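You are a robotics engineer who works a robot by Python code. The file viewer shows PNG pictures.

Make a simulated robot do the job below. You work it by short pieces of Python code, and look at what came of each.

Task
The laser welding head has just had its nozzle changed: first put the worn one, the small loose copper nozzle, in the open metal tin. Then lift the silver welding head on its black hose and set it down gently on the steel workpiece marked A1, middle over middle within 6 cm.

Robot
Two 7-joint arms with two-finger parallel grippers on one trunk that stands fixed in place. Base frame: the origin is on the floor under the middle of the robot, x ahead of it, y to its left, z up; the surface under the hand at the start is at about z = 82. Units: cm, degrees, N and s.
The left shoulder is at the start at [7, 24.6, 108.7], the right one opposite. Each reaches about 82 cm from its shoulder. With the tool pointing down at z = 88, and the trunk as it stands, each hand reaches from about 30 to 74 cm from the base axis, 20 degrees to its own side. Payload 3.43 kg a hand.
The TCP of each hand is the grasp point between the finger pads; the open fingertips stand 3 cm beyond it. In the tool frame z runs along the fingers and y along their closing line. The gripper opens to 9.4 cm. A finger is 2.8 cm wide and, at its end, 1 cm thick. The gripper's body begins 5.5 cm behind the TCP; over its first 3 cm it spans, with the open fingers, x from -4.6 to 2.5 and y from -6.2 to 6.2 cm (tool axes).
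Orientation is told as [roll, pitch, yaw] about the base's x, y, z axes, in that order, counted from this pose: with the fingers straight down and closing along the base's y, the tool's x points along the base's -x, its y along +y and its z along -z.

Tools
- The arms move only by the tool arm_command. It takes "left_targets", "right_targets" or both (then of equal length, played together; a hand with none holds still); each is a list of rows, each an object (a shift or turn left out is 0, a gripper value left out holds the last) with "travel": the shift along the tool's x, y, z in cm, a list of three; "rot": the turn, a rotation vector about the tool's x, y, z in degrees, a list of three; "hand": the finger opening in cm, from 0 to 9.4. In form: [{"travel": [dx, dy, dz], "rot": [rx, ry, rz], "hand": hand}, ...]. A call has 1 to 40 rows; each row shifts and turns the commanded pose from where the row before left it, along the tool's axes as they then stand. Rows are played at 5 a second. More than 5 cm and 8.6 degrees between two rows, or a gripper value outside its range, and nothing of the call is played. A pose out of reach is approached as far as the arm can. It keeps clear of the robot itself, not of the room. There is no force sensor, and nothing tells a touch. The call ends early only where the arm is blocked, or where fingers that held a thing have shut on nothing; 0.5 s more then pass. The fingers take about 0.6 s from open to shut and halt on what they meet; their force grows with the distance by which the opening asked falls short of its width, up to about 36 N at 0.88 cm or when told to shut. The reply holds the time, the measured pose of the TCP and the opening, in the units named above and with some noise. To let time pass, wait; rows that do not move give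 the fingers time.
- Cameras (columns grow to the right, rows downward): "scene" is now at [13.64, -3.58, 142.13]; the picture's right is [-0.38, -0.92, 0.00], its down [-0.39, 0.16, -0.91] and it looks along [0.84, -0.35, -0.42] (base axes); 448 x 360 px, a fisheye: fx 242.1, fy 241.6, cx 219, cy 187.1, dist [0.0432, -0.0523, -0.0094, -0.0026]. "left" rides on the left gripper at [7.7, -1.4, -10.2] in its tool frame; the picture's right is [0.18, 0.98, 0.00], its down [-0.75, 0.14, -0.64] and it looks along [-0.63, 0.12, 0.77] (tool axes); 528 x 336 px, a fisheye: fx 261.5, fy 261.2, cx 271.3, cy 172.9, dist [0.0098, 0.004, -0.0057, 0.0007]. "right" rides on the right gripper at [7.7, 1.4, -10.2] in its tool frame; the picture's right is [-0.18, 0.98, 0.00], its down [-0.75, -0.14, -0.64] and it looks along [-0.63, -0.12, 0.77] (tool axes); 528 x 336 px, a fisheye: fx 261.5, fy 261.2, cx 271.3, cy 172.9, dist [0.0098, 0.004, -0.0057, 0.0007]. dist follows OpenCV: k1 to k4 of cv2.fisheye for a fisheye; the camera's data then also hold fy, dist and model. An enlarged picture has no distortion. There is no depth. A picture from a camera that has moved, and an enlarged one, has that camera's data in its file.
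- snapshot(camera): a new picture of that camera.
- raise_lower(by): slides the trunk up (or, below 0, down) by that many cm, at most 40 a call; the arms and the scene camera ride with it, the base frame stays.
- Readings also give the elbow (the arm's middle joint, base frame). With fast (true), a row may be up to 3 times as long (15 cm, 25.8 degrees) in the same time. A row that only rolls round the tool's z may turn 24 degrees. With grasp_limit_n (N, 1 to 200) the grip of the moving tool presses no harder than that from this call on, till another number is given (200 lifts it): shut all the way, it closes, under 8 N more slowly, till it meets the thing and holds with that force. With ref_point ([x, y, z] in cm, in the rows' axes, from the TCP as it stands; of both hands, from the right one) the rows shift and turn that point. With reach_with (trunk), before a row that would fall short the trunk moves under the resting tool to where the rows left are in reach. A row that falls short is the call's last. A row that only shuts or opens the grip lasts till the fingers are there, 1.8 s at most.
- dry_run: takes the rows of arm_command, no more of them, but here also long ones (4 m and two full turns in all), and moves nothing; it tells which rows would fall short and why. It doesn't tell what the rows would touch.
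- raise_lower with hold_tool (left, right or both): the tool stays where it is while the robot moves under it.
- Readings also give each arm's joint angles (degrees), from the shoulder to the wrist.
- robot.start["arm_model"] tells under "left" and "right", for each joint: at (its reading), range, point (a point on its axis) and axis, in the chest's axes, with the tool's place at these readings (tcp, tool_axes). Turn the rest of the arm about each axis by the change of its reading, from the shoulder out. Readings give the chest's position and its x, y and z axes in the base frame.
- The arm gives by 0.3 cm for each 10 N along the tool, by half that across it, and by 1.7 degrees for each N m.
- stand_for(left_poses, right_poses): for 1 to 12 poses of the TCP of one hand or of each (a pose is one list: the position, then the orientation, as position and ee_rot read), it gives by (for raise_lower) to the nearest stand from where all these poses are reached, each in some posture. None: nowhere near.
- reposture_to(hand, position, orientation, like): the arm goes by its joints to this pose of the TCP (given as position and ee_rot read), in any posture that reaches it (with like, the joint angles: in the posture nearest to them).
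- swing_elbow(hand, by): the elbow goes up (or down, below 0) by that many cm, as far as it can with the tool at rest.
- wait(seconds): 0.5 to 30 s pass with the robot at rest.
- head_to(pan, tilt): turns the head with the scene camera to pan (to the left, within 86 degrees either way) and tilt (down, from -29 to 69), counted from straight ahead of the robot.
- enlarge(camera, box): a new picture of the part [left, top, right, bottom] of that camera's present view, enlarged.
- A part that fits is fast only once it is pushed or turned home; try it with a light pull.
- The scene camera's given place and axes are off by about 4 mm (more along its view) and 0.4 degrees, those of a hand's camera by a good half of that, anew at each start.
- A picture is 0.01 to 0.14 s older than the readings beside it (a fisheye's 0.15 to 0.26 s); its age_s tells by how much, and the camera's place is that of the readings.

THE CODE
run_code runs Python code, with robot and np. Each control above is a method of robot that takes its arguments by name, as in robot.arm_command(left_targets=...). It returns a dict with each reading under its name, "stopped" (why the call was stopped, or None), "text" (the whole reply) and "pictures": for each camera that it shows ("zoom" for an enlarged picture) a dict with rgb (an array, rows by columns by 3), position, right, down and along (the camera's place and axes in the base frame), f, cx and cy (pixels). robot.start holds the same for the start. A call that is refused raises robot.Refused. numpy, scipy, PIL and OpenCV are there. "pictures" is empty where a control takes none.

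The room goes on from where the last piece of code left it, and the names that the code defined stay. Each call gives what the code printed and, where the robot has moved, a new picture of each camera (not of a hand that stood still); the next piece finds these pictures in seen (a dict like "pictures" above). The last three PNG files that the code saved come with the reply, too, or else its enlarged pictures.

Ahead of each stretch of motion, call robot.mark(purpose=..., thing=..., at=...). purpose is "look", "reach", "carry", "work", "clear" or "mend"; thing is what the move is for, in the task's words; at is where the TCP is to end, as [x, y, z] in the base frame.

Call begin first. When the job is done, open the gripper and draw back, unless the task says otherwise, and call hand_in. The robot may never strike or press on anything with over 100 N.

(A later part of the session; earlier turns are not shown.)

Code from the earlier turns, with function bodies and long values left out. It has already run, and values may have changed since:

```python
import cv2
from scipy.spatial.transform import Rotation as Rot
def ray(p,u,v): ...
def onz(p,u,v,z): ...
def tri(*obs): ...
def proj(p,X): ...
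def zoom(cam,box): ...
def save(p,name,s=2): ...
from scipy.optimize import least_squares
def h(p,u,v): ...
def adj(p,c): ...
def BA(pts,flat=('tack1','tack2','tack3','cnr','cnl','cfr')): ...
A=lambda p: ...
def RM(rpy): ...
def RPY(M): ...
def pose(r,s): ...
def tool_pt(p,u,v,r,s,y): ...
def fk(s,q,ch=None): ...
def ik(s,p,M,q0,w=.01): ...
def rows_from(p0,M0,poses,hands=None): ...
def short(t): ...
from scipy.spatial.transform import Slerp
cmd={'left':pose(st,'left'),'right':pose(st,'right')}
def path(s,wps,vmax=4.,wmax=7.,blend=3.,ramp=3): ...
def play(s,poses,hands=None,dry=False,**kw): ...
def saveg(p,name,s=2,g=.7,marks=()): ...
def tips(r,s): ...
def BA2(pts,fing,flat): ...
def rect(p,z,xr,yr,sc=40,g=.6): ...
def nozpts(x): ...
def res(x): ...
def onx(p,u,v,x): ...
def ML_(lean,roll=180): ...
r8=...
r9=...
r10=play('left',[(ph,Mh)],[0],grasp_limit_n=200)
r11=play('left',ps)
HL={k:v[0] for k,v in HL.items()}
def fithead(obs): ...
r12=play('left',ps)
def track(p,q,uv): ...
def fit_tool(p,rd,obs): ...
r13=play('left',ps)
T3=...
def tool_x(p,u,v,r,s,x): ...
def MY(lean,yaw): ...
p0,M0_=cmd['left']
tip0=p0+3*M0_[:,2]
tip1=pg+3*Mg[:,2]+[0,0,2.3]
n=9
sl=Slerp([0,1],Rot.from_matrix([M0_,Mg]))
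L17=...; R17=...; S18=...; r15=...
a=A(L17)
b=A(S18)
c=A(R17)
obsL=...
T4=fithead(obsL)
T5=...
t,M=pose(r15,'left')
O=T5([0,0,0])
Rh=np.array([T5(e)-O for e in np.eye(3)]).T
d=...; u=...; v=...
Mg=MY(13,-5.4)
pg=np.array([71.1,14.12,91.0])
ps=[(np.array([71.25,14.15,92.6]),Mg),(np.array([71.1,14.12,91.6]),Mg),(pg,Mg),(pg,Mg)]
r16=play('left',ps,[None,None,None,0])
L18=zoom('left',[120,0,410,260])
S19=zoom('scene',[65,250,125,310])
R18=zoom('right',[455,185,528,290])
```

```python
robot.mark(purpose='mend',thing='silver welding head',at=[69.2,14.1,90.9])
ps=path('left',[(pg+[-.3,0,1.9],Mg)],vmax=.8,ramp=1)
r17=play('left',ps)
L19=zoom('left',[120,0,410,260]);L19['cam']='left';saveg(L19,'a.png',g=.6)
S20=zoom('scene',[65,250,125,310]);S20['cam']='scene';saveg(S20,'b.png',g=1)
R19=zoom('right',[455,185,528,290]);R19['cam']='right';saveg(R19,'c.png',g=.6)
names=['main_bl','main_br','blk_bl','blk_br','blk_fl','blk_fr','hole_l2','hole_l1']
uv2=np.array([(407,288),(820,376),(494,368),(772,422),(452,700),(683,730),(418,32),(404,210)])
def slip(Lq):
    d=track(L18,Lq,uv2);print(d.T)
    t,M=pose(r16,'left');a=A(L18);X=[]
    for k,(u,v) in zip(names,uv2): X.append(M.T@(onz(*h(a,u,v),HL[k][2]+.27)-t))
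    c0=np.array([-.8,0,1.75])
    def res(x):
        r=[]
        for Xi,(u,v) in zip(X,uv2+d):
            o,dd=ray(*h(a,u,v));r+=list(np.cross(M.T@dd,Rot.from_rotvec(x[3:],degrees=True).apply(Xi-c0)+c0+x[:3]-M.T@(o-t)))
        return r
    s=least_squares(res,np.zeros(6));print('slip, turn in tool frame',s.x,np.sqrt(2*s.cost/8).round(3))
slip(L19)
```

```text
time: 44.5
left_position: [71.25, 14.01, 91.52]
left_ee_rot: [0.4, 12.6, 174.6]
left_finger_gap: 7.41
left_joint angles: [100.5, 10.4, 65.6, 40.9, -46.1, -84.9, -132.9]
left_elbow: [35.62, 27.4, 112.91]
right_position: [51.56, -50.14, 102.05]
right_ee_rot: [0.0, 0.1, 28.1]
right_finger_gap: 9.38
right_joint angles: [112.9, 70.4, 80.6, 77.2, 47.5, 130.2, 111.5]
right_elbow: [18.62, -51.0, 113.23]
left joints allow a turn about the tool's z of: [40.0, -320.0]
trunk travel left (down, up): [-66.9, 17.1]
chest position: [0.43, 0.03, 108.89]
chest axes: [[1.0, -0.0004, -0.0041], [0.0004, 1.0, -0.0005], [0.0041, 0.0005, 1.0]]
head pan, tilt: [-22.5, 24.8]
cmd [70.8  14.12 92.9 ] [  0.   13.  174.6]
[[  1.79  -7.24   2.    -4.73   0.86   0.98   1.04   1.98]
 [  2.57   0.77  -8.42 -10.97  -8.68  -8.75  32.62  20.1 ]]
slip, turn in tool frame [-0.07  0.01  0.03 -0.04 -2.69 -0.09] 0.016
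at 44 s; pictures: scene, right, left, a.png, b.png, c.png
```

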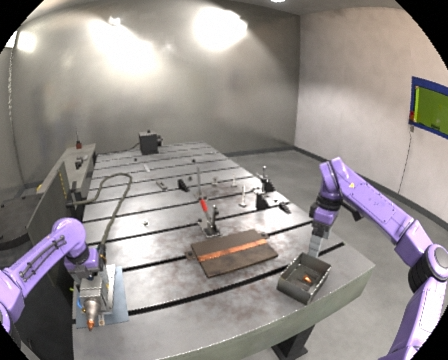

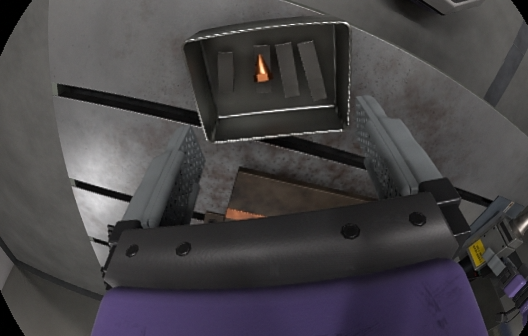

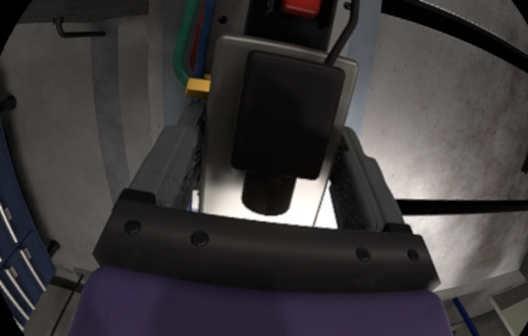

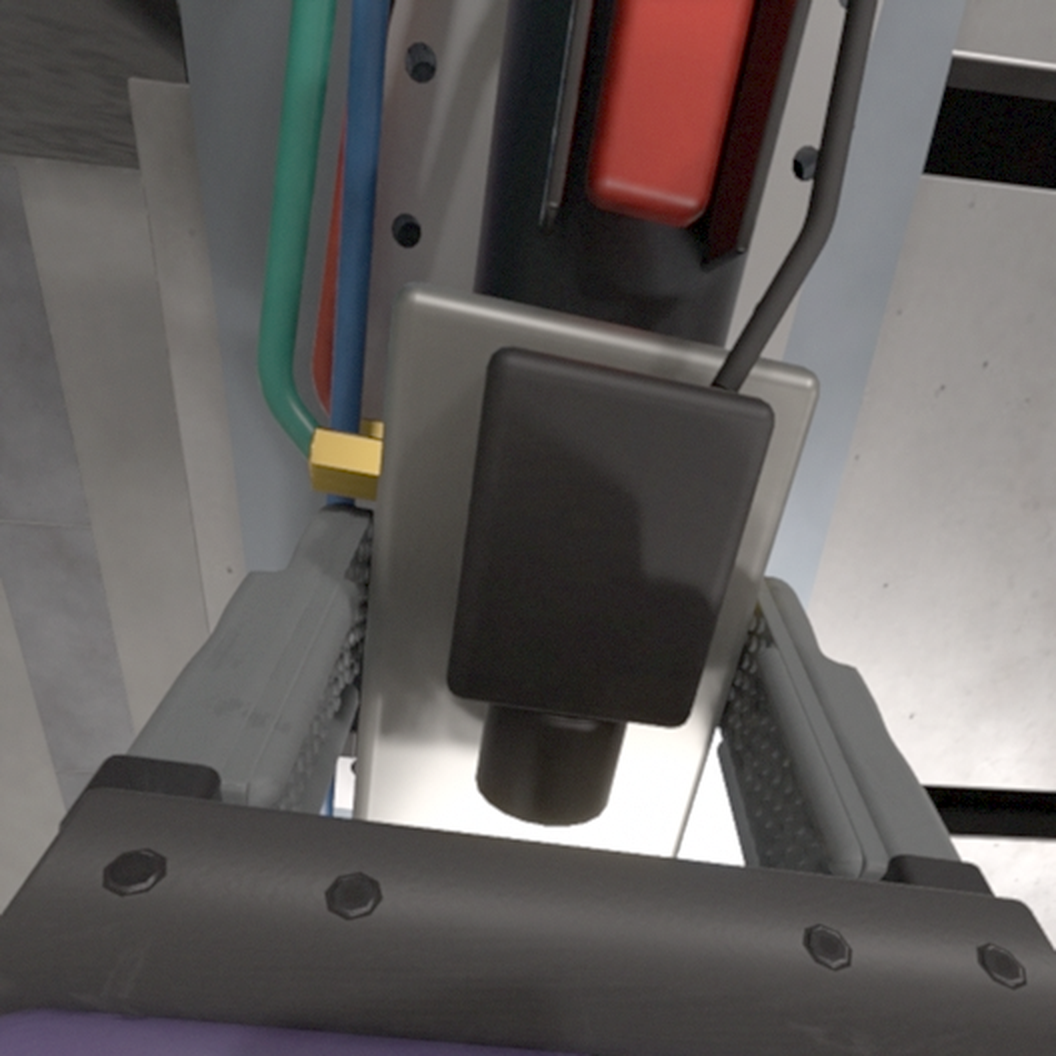

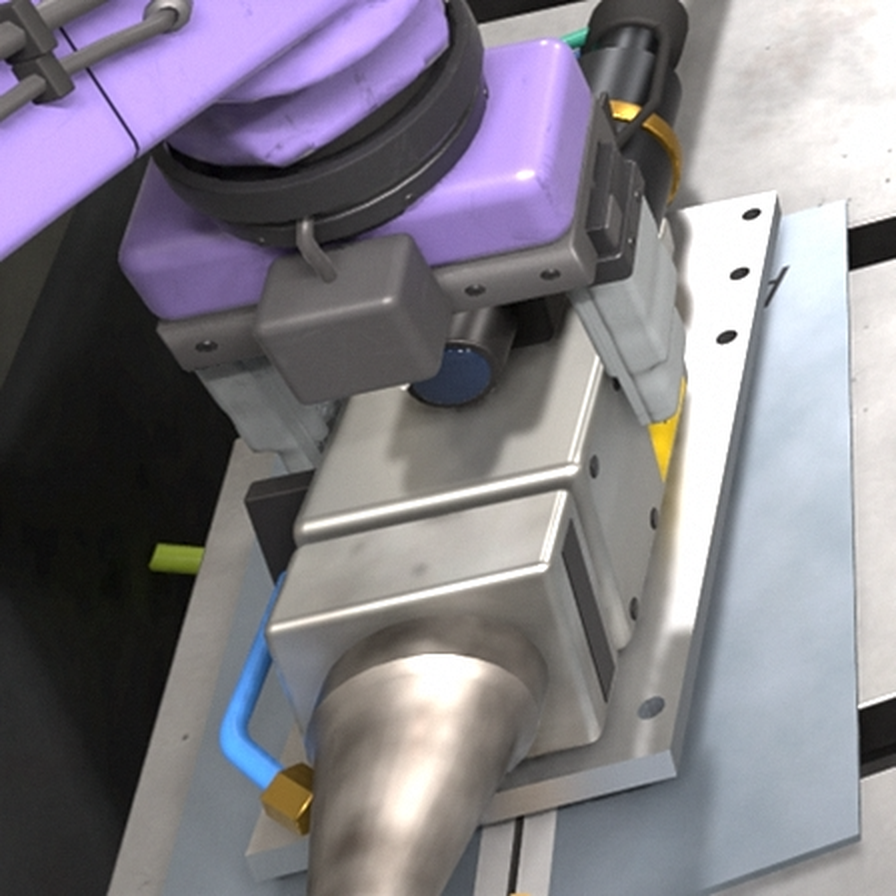

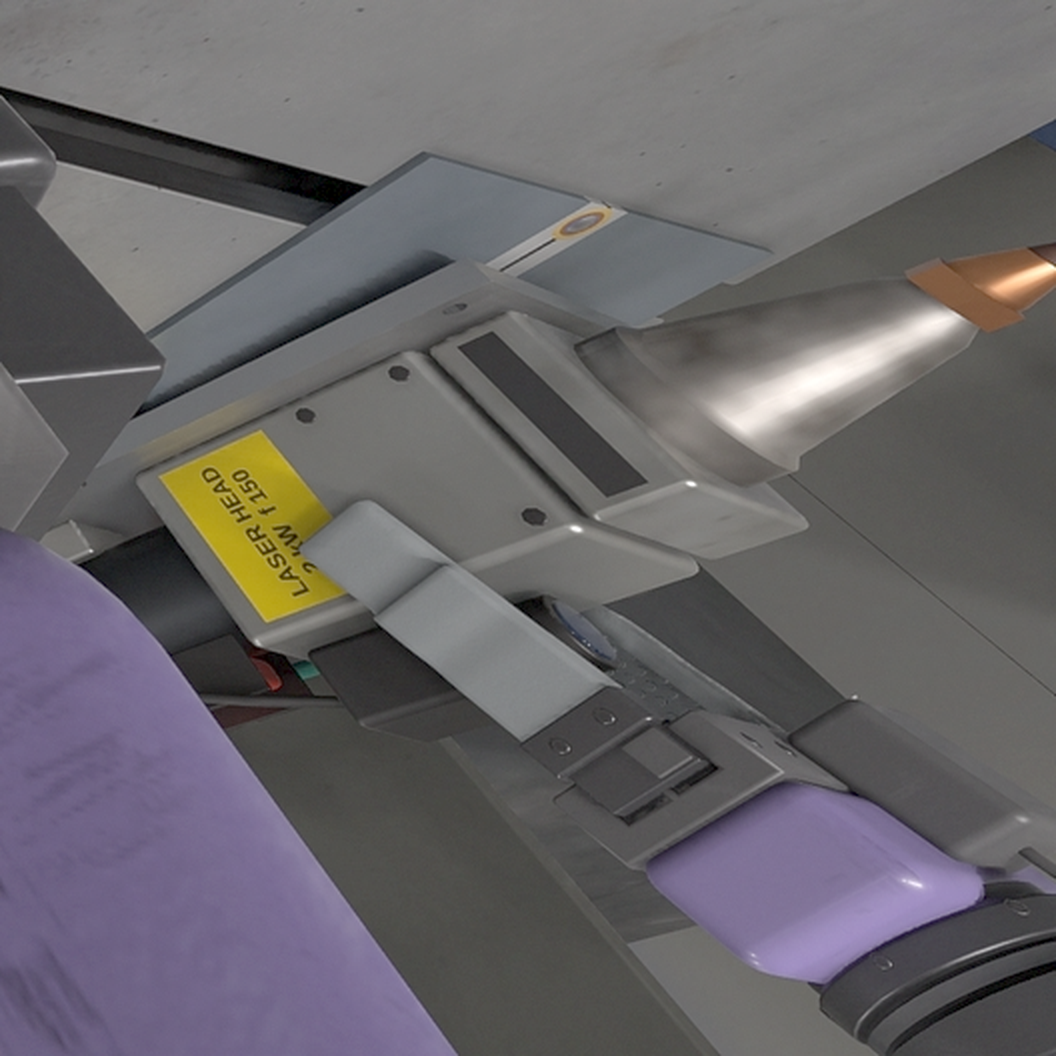

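```python
robot.mark(purpose='mend',thing='silver welding head',at=[70.0,14.1,90.9])
ps=path('left',[(pg+[-.3,0,3.9],Mg)],vmax=1.,ramp=1)
r18=play('left',ps)
L20=zoom('left',[120,0,410,260]);L20['cam']='left';saveg(L20,'a.png',g=.6)
S21=zoom('scene',[65,250,125,310]);S21['cam']='scene';saveg(S21,'b.png',g=1)
R20=zoom('right',[455,185,528,290]);R20['cam']='right';saveg(R20,'c.png',g=.6)
def slip2(Ls):
    q=uv2.astype(float)
    for p_,q_ in zip(Ls,Ls[1:]): q=q+track(p_,q_,q)
    print(q.T)
    t,M=pose(r16,'left');a=A(L18)
    X=[M.T@(onz(*h(a,u,v),HL[k][2]+.27)-t) for k,(u,v) in zip(names,uv2)]
    c0=np.array([-.8,0,1.75])
    def res(x):
        r=[]
        for Xi,(u,v) in zip(X,q):
            o,dd=ray(*h(a,u,v));r+=list(np.cross(M.T@dd,Rot.from_rotvec(x[3:],degrees=True).apply(Xi-c0)+c0+x[:3]-M.T@(o-t)))
        return r
    s=least_squares(res,np.zeros(6));print('slip, turn in tool frame',s.x,np.sqrt(2*s.cost/8).round(3))
slip2([L18,L19,L20])
```

```text
time: 45.7
left_position: [70.82, 13.91, 94.66]
left_ee_rot: [0.2, 12.7, 174.6]
left_finger_gap: 5.37
left_joint angles: [101.7, 10.9, 69.2, 40.8, -46.7, -89.5, -131.1]
left_elbow: [35.6, 27.46, 113.9]
right_position: [51.17, -50.14, 102.24]
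right_ee_rot: [-0.1, -0.2, 28.1]
right_finger_gap: 9.38
right_joint angles: [112.6, 70.6, 80.7, 77.4, 47.7, 129.9, 111.7]
right_elbow: [18.67, -50.78, 113.39]
left joints allow a turn about the tool's z of: [40.0, -320.0]
trunk travel left (down, up): [-66.9, 17.1]
chest position: [0.02, -0.0, 108.85]
chest axes: [[1.0, 0.0001, -0.0002], [-0.0001, 1.0, 0.0002], [0.0002, -0.0002, 1.0]]
head pan, tilt: [-22.5, 24.8]
stopped in row 3 (left hand): the arm was blocked; the commanded pose is now the measured one
cmd [70.8  14.12 94.9 ] [  0.   13.  174.6]
[[445.28 753.61 510.94 706.78 478.32 647.31 459.06 428.72]
 [292.12 362.11 352.19 391.69 573.97 626.21 -70.43 227.82]]
slip, turn in tool frame [-0.39 -0.03  4.49  0.17  7.57  1.45] 0.691
at 46 s; pictures: scene, right, left, a.png, b.png, c.png
```

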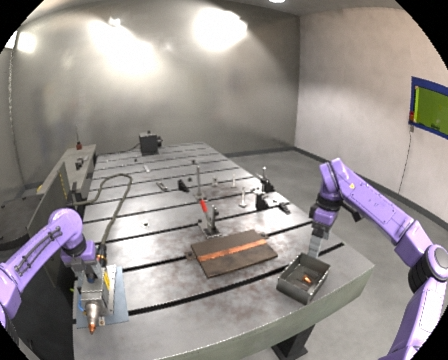

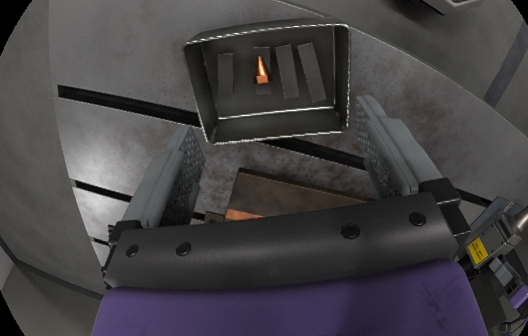

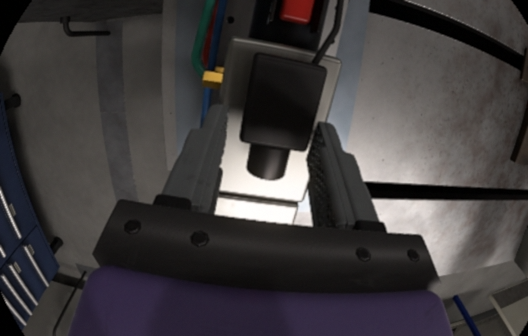

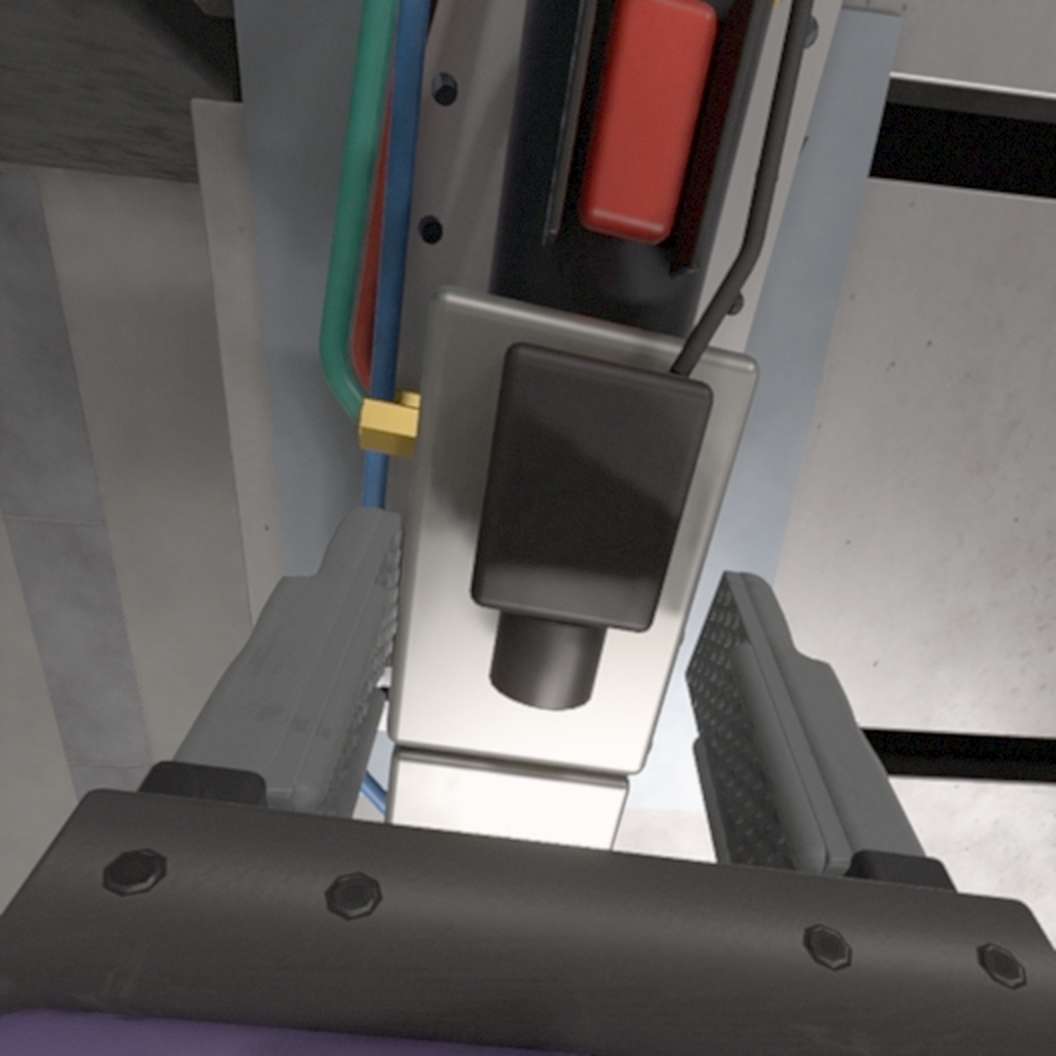

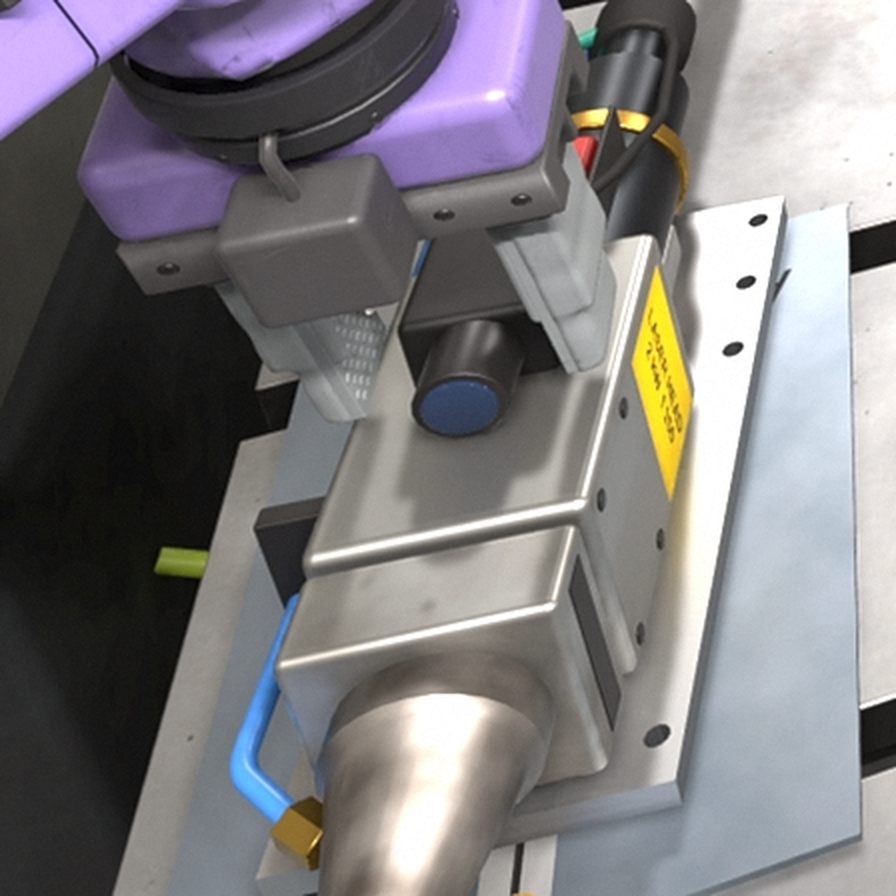

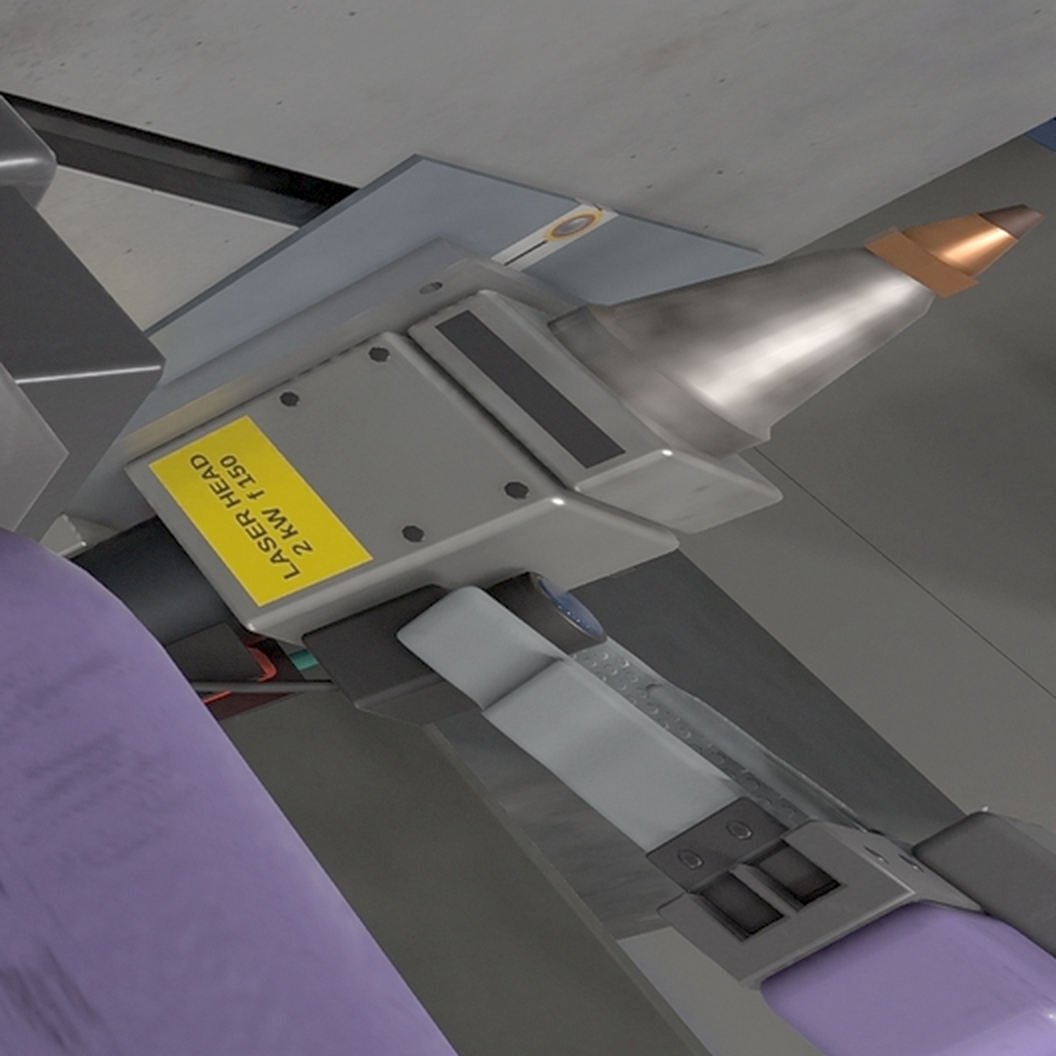

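```python
cmd['left']=pose(r18,'left')
a=A(L20);b=A(S21);c=A(R20)
obsL=[('main_bl',h(a,442,296)),('main_br',h(a,752,364)),('mfl',h(a,393,738)),('mfr',h(a,637,768)),('blk_fl',h(a,476,598)),('blk_fr',h(a,646,626)),('blk_bl',h(a,513,350)),('blk_br',h(a,708,388)),('hole_l2',h(a,445,89)),('hole_l1',h(a,431,229))]
T6=fithead(obsL)
T7=fithead(obsL+[('hole_fr',h(b,657,734)),('hole_r1',h(b,733,349)),('hole_r2',h(b,746,282)),('hole_r3',h(b,758,220)),('ffr',h(b,553,605)),('ffl',h(b,279,667)),('lens',h(b,457,408)),
 ('tip',h(c,1038,210)),('ffr',h(c,667,453)),('mfr',h(c,556,501)),('hole_fr',h(c,431,288)),('main_br',h(c,251,628)),('lens',h(c,572,604))])
a=A(L18);T8=fithead([(k,h(a,*uv_)) for k,uv_ in zip(names,uv2)])
def inhead(T,X):
    O=T([0,0,0]);Rh=np.array([T(e)-O for e in np.eye(3)]).T;return Rh.T@(np.array(X)-O)
print('now',[inhead(T6,x) for x,_ in tips(r18,'left')])
print('second grip',[inhead(T8,x) for x,_ in tips(r16,'left')])
print('first grip',[x for x,_ in tips(r10,'left')])
for nm,r in (('r8',r8),('r9',r9),('r10',r10),('r11',r11),('r12',r12),('r13',r13),('r15',r15),('r16',r16),('r17',r17),('r18',r18)):
    t,M,_=fk('left',r['left_joint angles']);print(nm,t,RPY(M),np.array(r['left_position']))
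```

```text
shift, rpy [-5.06 15.69 -0.11  1.14 -0.09 -6.03] rms 0.056
 base corner [63.23 19.8  81.87]
 base corner [62.18  9.86 81.67]
 base corner [85.8  17.41 81.91]
 base corner [84.75  7.47 81.71]
shift, rpy [-5.03 15.69  0.52  0.49  0.62 -5.97] rms 0.158
 base corner [63.25 19.8  82.59]
 base corner [62.21  9.85 82.5 ]
 base corner [85.82 17.43 82.34]
 base corner [84.78  7.49 82.26]
shift, rpy [-4.73 15.92  0.55  0.86 -0.44 -5.17] rms 0.073
 base corner [63.46 19.87 82.44]
 base corner [62.56  9.91 82.29]
 base corner [86.07 17.83 82.61]
 base corner [85.17  7.87 82.46]
now [array([75.15,  0.75, 91.48]), array([75.21, -4.62, 91.61]), array([77.88,  0.79, 92.09]), array([77.94, -4.58, 92.22])]
second grip [array([75.31,  1.6 , 86.92]), array([75.29, -5.82, 87.01]), array([78.04,  1.61, 87.51]), array([78.03, -5.81, 87.61])]
first grip [array([76.58,  1.87, 87.2 ]), array([76.61, -5.56, 87.15]), array([78.45,  1.87, 89.28]), array([78.48, -5.56, 89.23])]
r8 [68.8  -2.08 98.1 ] [ -0.16  43.03 179.55] [68.92 -2.   97.99]
r9 [75.43 -2.03 90.37] [ -0.24  48.01 179.85] [75.4  -2.11 90.23]
r10 [75.41 -2.   90.27] [ -0.5   48.04 179.82] [75.3  -1.87 90.22]
r11 [75.07 -1.9  92.01] [ -0.05  48.05 179.69] [75.62 -1.85 91.77]
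r12 [74.82 -1.9  93.04] [  0.05  54.03 179.73] [75.33 -1.76 92.77]
r13 [74.19 -0.72 94.49] [  0.3   54.   179.78] [74.62 -0.55 94.13]
r15 [71.59 14.09 93.18] [ -0.    12.7  174.63] [71.69 14.14 93.09]
r16 [71.08 13.95 90.86] [ -0.14  12.72 174.54] [71.23 14.01 90.72]
r17 [70.8  13.89 91.89] [  0.44  12.89 174.66] [71.25 14.01 91.52]
r18 [70.63 13.98 94.47] [  0.27  12.67 174.62] [70.82 13.91 94.66]
at 46 s; pictures: none, as the robot has not moved
```

```python
Mg=MY(42,-6.0);pg=T6([75.28,-2.1,90.3]);pg[2]=90.65;pg[1]+=.08;print(pg)
p0,M0_=cmd['left'];tip0=p0+3*M0_[:,2];tip1=pg+3*Mg[:,2]
n=8;v=np.minimum(1,np.minimum(np.arange(1,n+1),np.arange(n,0,-1))/3);u=np.cumsum(v)/v.sum()
sl=Slerp([0,1],Rot.from_matrix([M0_,Mg]));ps=[]
for a_ in u:
    a_=min(a_,1);M=sl(a_).as_matrix();tp=tip0+(tip1-tip0)*np.array([a_**2,a_,a_**1.5])
    ps.append((tp-3*M[:,2],M))
d=play('left',ps+[(pg+[-1,0,4],Mg)],dry=True);print(d['text'])
if 'every row' in d['text']:
    robot.mark(purpose='mend',thing='silver welding head',at=[float(x) for x in pg])
    r19=play('left',ps+[ps[-1]],[9.4]*n+[0],grasp_limit_n=200)
    L21=zoom('left',[120,0,410,260]);L21['cam']='left';saveg(L21,'a.png',g=.6)
    S22=zoom('scene',[55,220,175,340]);S22['cam']='scene';saveg(S22,'b.png',g=1)
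    R21=zoom('right',[455,185,528,290]);R21['cam']='right';saveg(R21,'c.png',g=.6)
```

```text
[70.2  13.9  90.65]
every row is in reach
time: 48.9
left_position: [70.3, 14.19, 90.46]
left_ee_rot: [-1.1, 42.5, 172.8]
left_finger_gap: 7.44
left_joint angles: [108.2, 26.6, 55.6, 80.2, -96.5, -47.2, -104.9]
left_elbow: [32.91, 35.46, 115.71]
right_position: [51.2, -50.12, 102.26]
right_ee_rot: [-0.1, -0.2, 28.1]
right_finger_gap: 9.38
right_joint angles: [112.7, 70.5, 80.7, 77.3, 47.6, 130.0, 111.7]
right_elbow: [18.9, -50.71, 113.14]
left joints allow a turn about the tool's z of: [60.0, -280.0]
trunk travel left (down, up): [-66.9, 17.1]
chest position: [-0.12, -0.01, 108.93]
chest axes: [[1.0, 0.0002, 0.0009], [-0.0002, 1.0, -0.0003], [-0.0009, 0.0003, 1.0]]
head pan, tilt: [-22.5, 24.8]
cmd [70.2  13.9  90.65] [  0.  42. 174.]
at 49 s; pictures: scene, left, a.png, b.png, c.png
```

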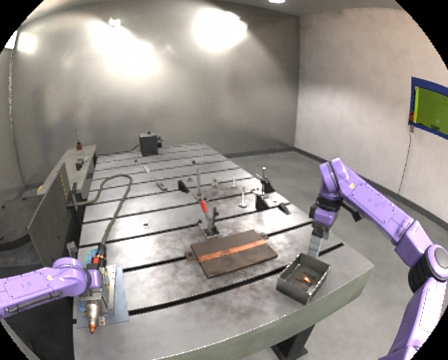

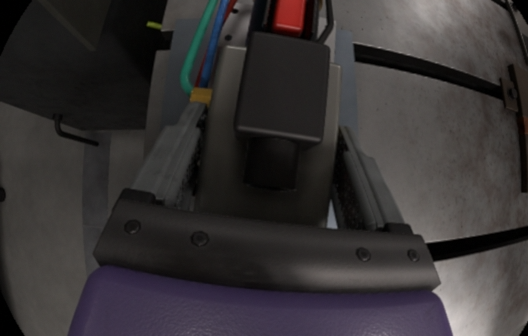

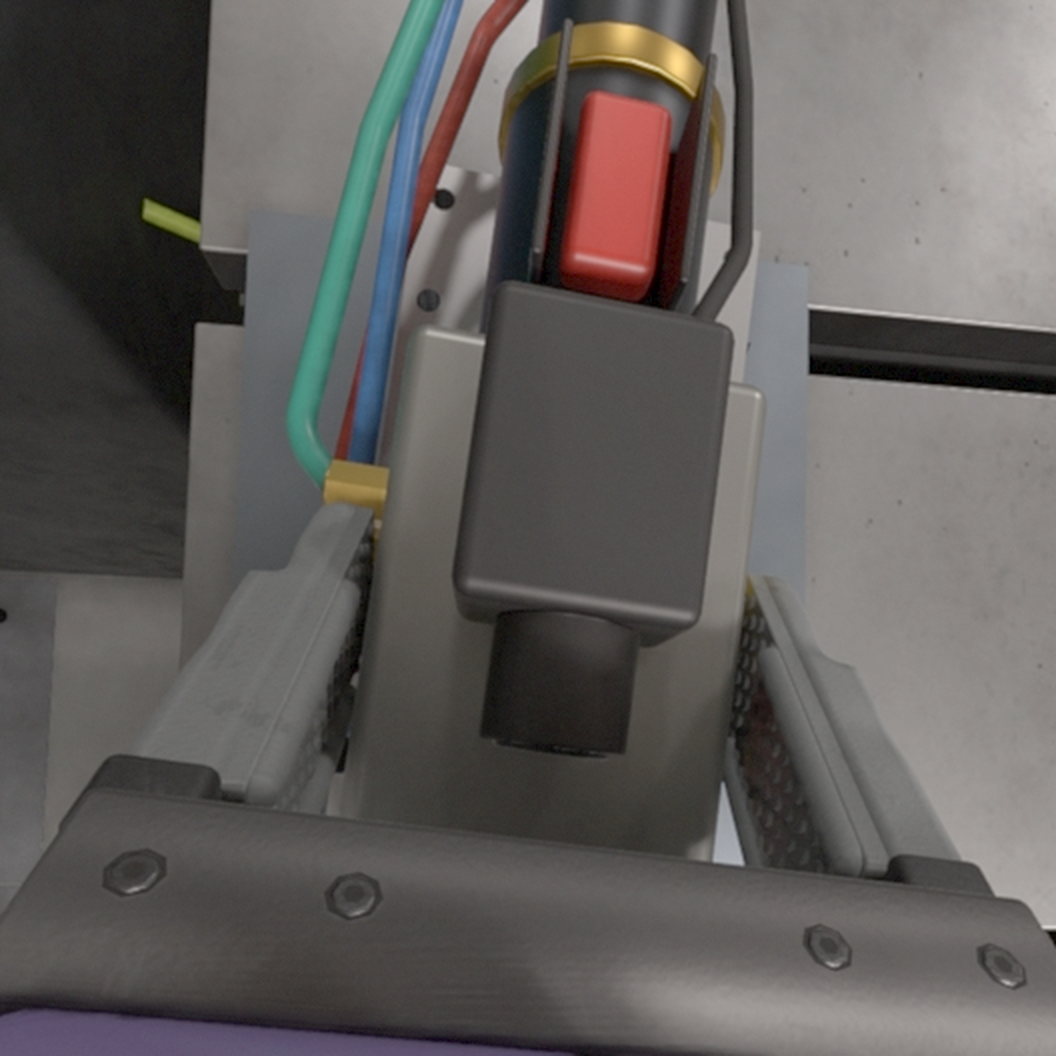

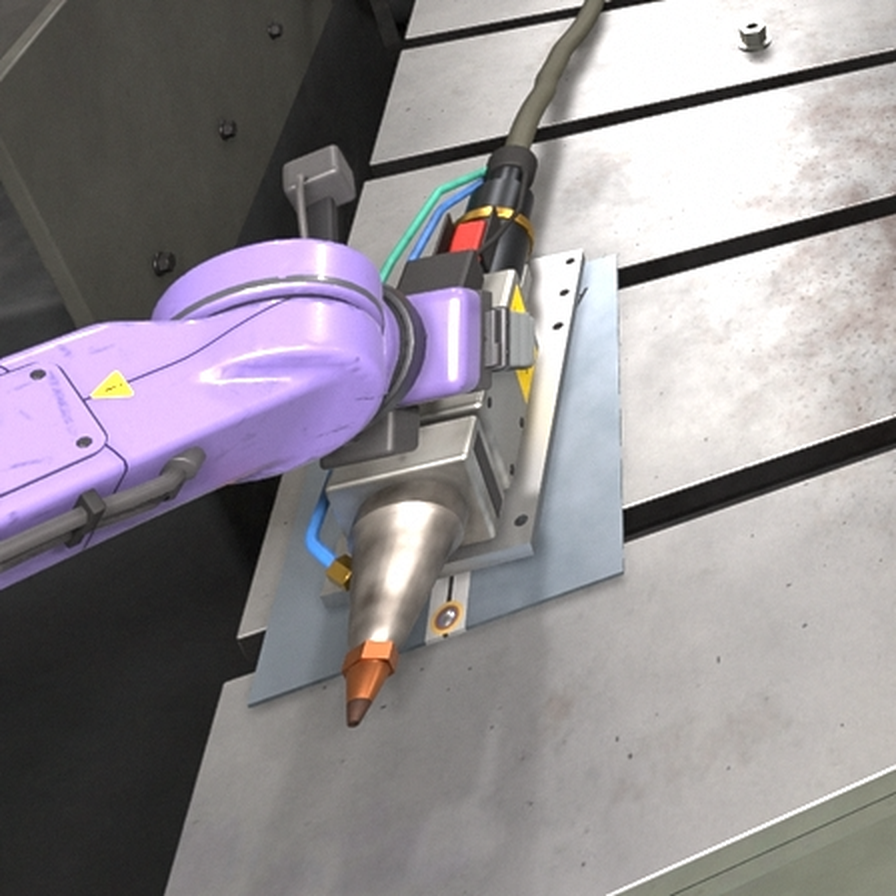

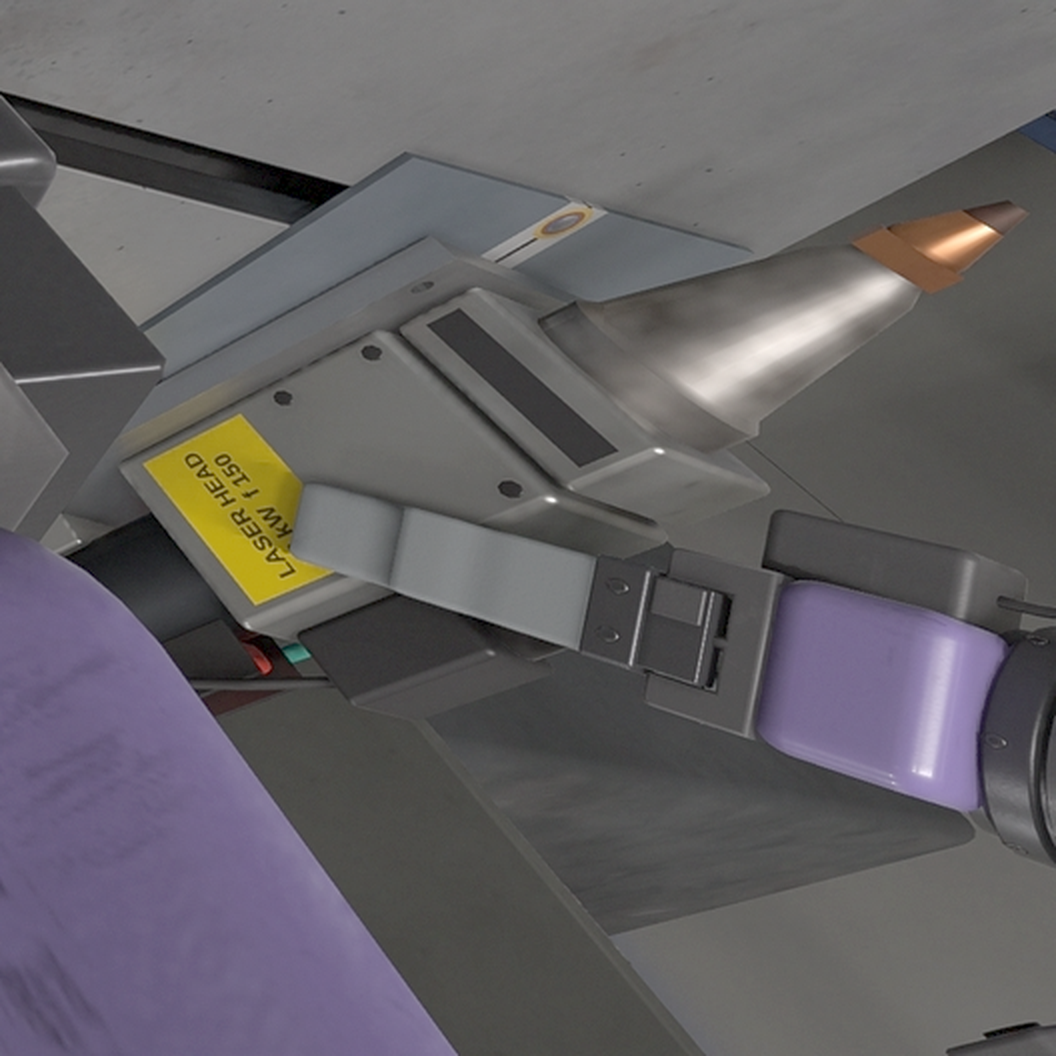

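```python
names3=['hole_l','main_bl','main_br','blk_fl','blk_fr','blk_bl','blk_br','guard_l','guard_r']
uv3=np.array([(444,199),(417,332),(760,392),(461,580),(695,617),(504,290),(727,332),(568,24),(713,60)],float)
def slip3(Ls):
    q=uv3.copy()
    for p_,q_ in zip(Ls,Ls[1:]):
        g=lambda x:cv2.GaussianBlur((255*(cv2.cvtColor(x['rgb'],cv2.COLOR_RGB2GRAY)/255.)**.6).astype('uint8'),(3,3),0)
        p1,s,e=cv2.calcOpticalFlowPyrLK(g(p_),g(q_),(q/2).astype('float32').reshape(-1,1,2),None,winSize=(17,17),maxLevel=3)
        q=2*p1.reshape(-1,2).astype(float)
    print(q.T.round(0))
    t,M=pose(r19,'left');a=A(L21)
    X=[M.T@(onz(*h(a,u,v),HL[k][2]+.27)-t) for k,(u,v) in zip(names3,uv3)]
    c0=np.array([-.8,0,1.2])
    def res(x):
        r=[]
        for Xi,(u,v) in zip(X,q):
            o,dd=ray(*h(a,u,v));r+=list(np.cross(M.T@dd,Rot.from_rotvec(x[3:],degrees=True).apply(Xi-c0)+c0+x[:3]-M.T@(o-t)))
        return r
    s=least_squares(res,np.zeros(6),loss='soft_l1',f_scale=.03);print('slip, turn in tool frame',s.x,np.sqrt(2*s.cost/9).round(3))
def shots(tag):
    L=zoom('left',[120,0,410,260]);L['cam']='left';saveg(L,'a.png',g=.6)
    S=zoom('scene',[55,220,175,340]);S['cam']='scene';saveg(S,'b.png',g=1)
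    R=zoom('right',[455,185,528,290]);R['cam']='right';saveg(R,'c.png',g=.6)
    return L,S,R
robot.mark(purpose='mend',thing='silver welding head',at=[70.0,14.1,90.7])
ps=path('left',[(pg+[0,.15,2.0],Mg)],vmax=.18,ramp=2)
r20=play('left',ps)
L22,S23,R22=shots(0);slip3([L21,L22])
```

```text
time: 51.9
left_position: [70.54, 14.13, 91.03]
left_ee_rot: [-0.3, 42.2, 173.3]
left_finger_gap: 7.44
left_joint angles: [109.2, 27.0, 55.6, 80.5, -94.7, -47.2, -106.1]
left_elbow: [33.09, 35.52, 116.55]
right_position: [51.64, -50.12, 102.11]
right_ee_rot: [0.0, 0.1, 28.0]
right_finger_gap: 9.38
right_joint angles: [112.8, 70.5, 80.7, 77.4, 47.6, 130.0, 111.6]
right_elbow: [18.46, -51.05, 113.38]
left joints allow a turn about the tool's z of: [60.0, -280.0]
trunk travel left (down, up): [-66.9, 17.1]
chest position: [0.3, -0.03, 108.9]
chest axes: [[1.0, -0.0002, -0.0036], [0.0002, 1.0, -0.0005], [0.0036, 0.0005, 1.0]]
head pan, tilt: [-22.5, 24.8]
cmd [70.2  14.05 92.65] [  0.  42. 174.]
[[443. 417. 756. 462. 695. 504. 724. 566. 707.]
 [211. 337. 396. 578. 614. 293. 334.  39.  74.]]
slip, turn in tool frame [-0.04 -0.    0.02  0.16 -1.18  0.1 ] 0.004
at 52 s; pictures: scene, right, left, a.png, b.png, c.png
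```

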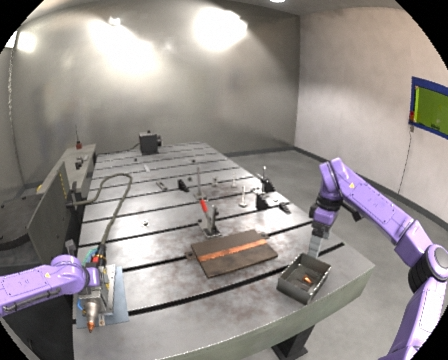

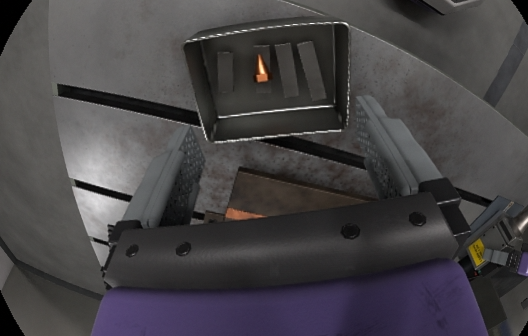

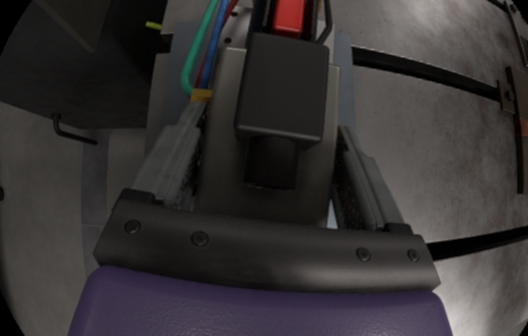

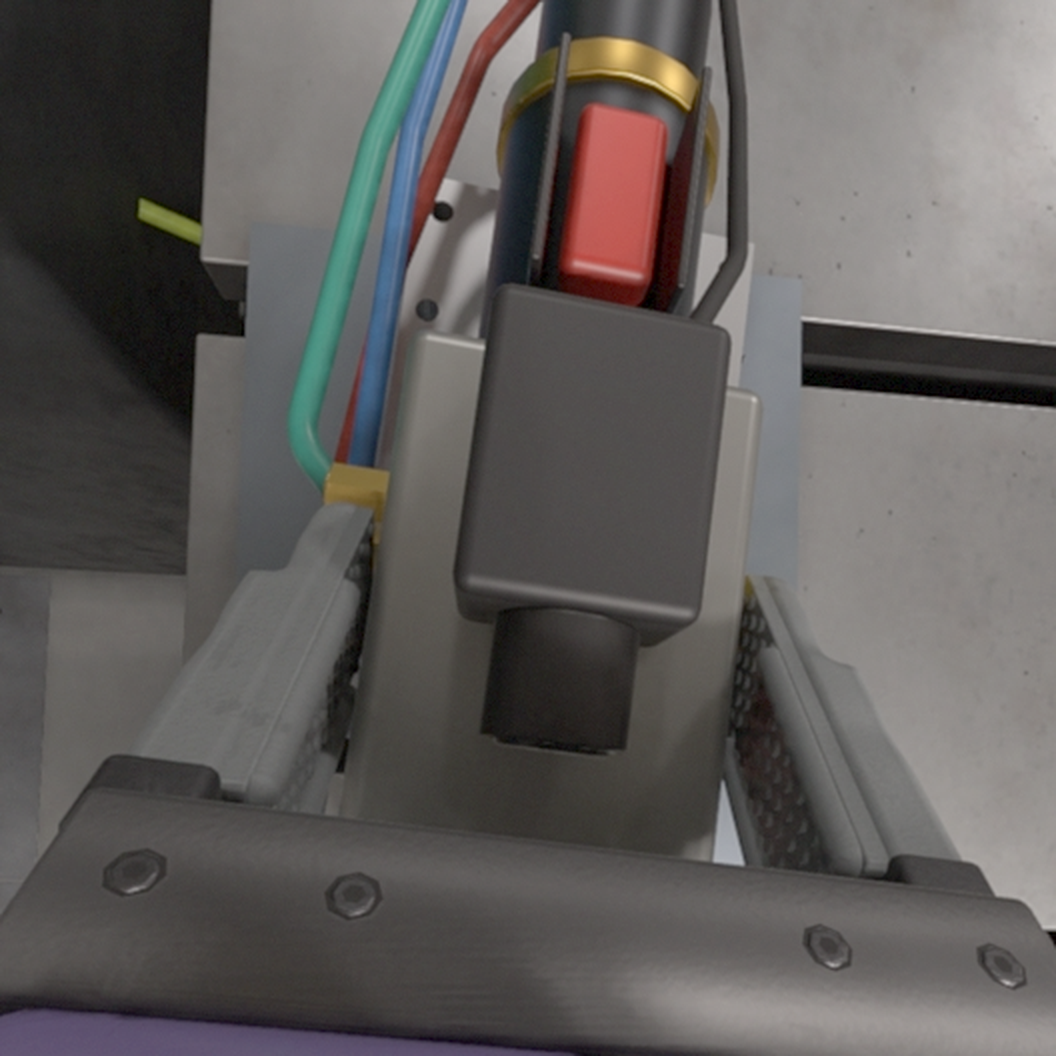

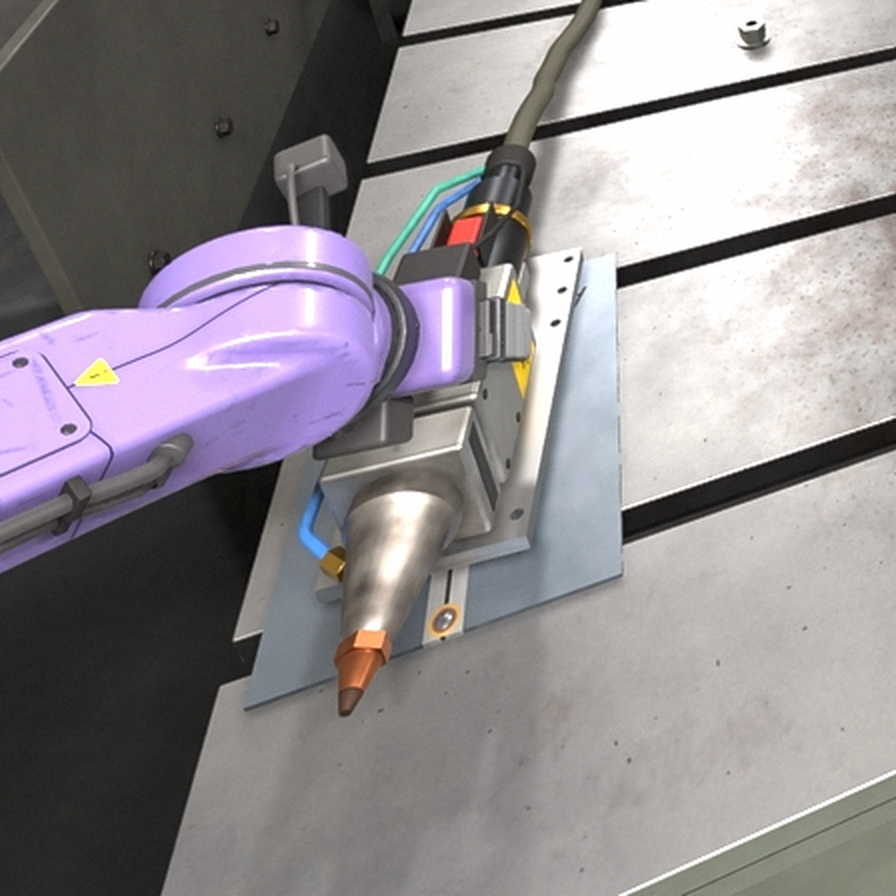

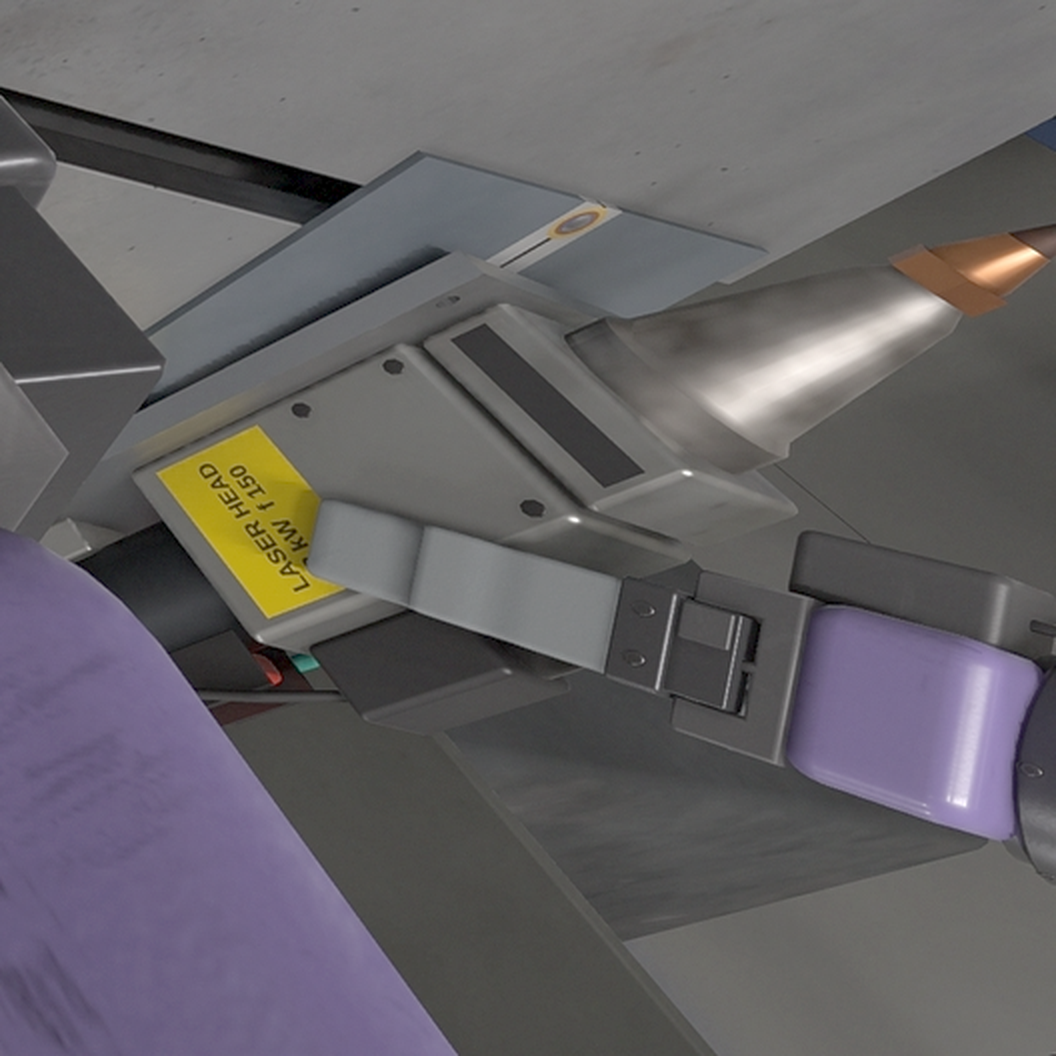

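```python
robot.mark(purpose='mend',thing='silver welding head',at=[70.0,14.1,90.7])
ps=path('left',[(pg+[0,.15,3.4],Mg)],vmax=.18,ramp=2)
r21=play('left',ps)
L23,S24,R23=shots(0);slip3([L21,L22,L23])
```

```text
time: 54.2
left_position: [70.62, 14.14, 92.66]
left_ee_rot: [-0.1, 42.2, 173.3]
left_finger_gap: 7.44
left_joint angles: [110.2, 28.1, 57.6, 81.3, -93.0, -49.6, -107.2]
left_elbow: [32.62, 36.12, 116.81]
right_position: [51.62, -49.97, 102.04]
right_ee_rot: [0.0, 0.2, 28.0]
right_finger_gap: 9.38
right_joint angles: [112.9, 70.5, 80.6, 77.3, 47.5, 130.2, 111.5]
right_elbow: [18.73, -50.72, 113.04]
left joints allow a turn about the tool's z of: [60.0, -280.0]
trunk travel left (down, up): [-66.9, 17.1]
chest position: [0.46, -0.08, 108.83]
chest axes: [[1.0, 0.0, -0.0045], [0.0, 1.0, -0.0005], [0.0045, 0.0005, 1.0]]
head pan, tilt: [-22.5, 24.8]
cmd [70.2  14.05 94.05] [  0.  42. 174.]
[[457. 417. 741. 466. 691. 505. 711. 605. 684.]
 [230. 366. 417. 566. 602. 308. 347.  28. 138.]]
slip, turn in tool frame [-0.42 -0.    0.89 -1.01 -1.97  0.53] 0.146
at 54 s; pictures: scene, left, a.png, b.png, c.png
```

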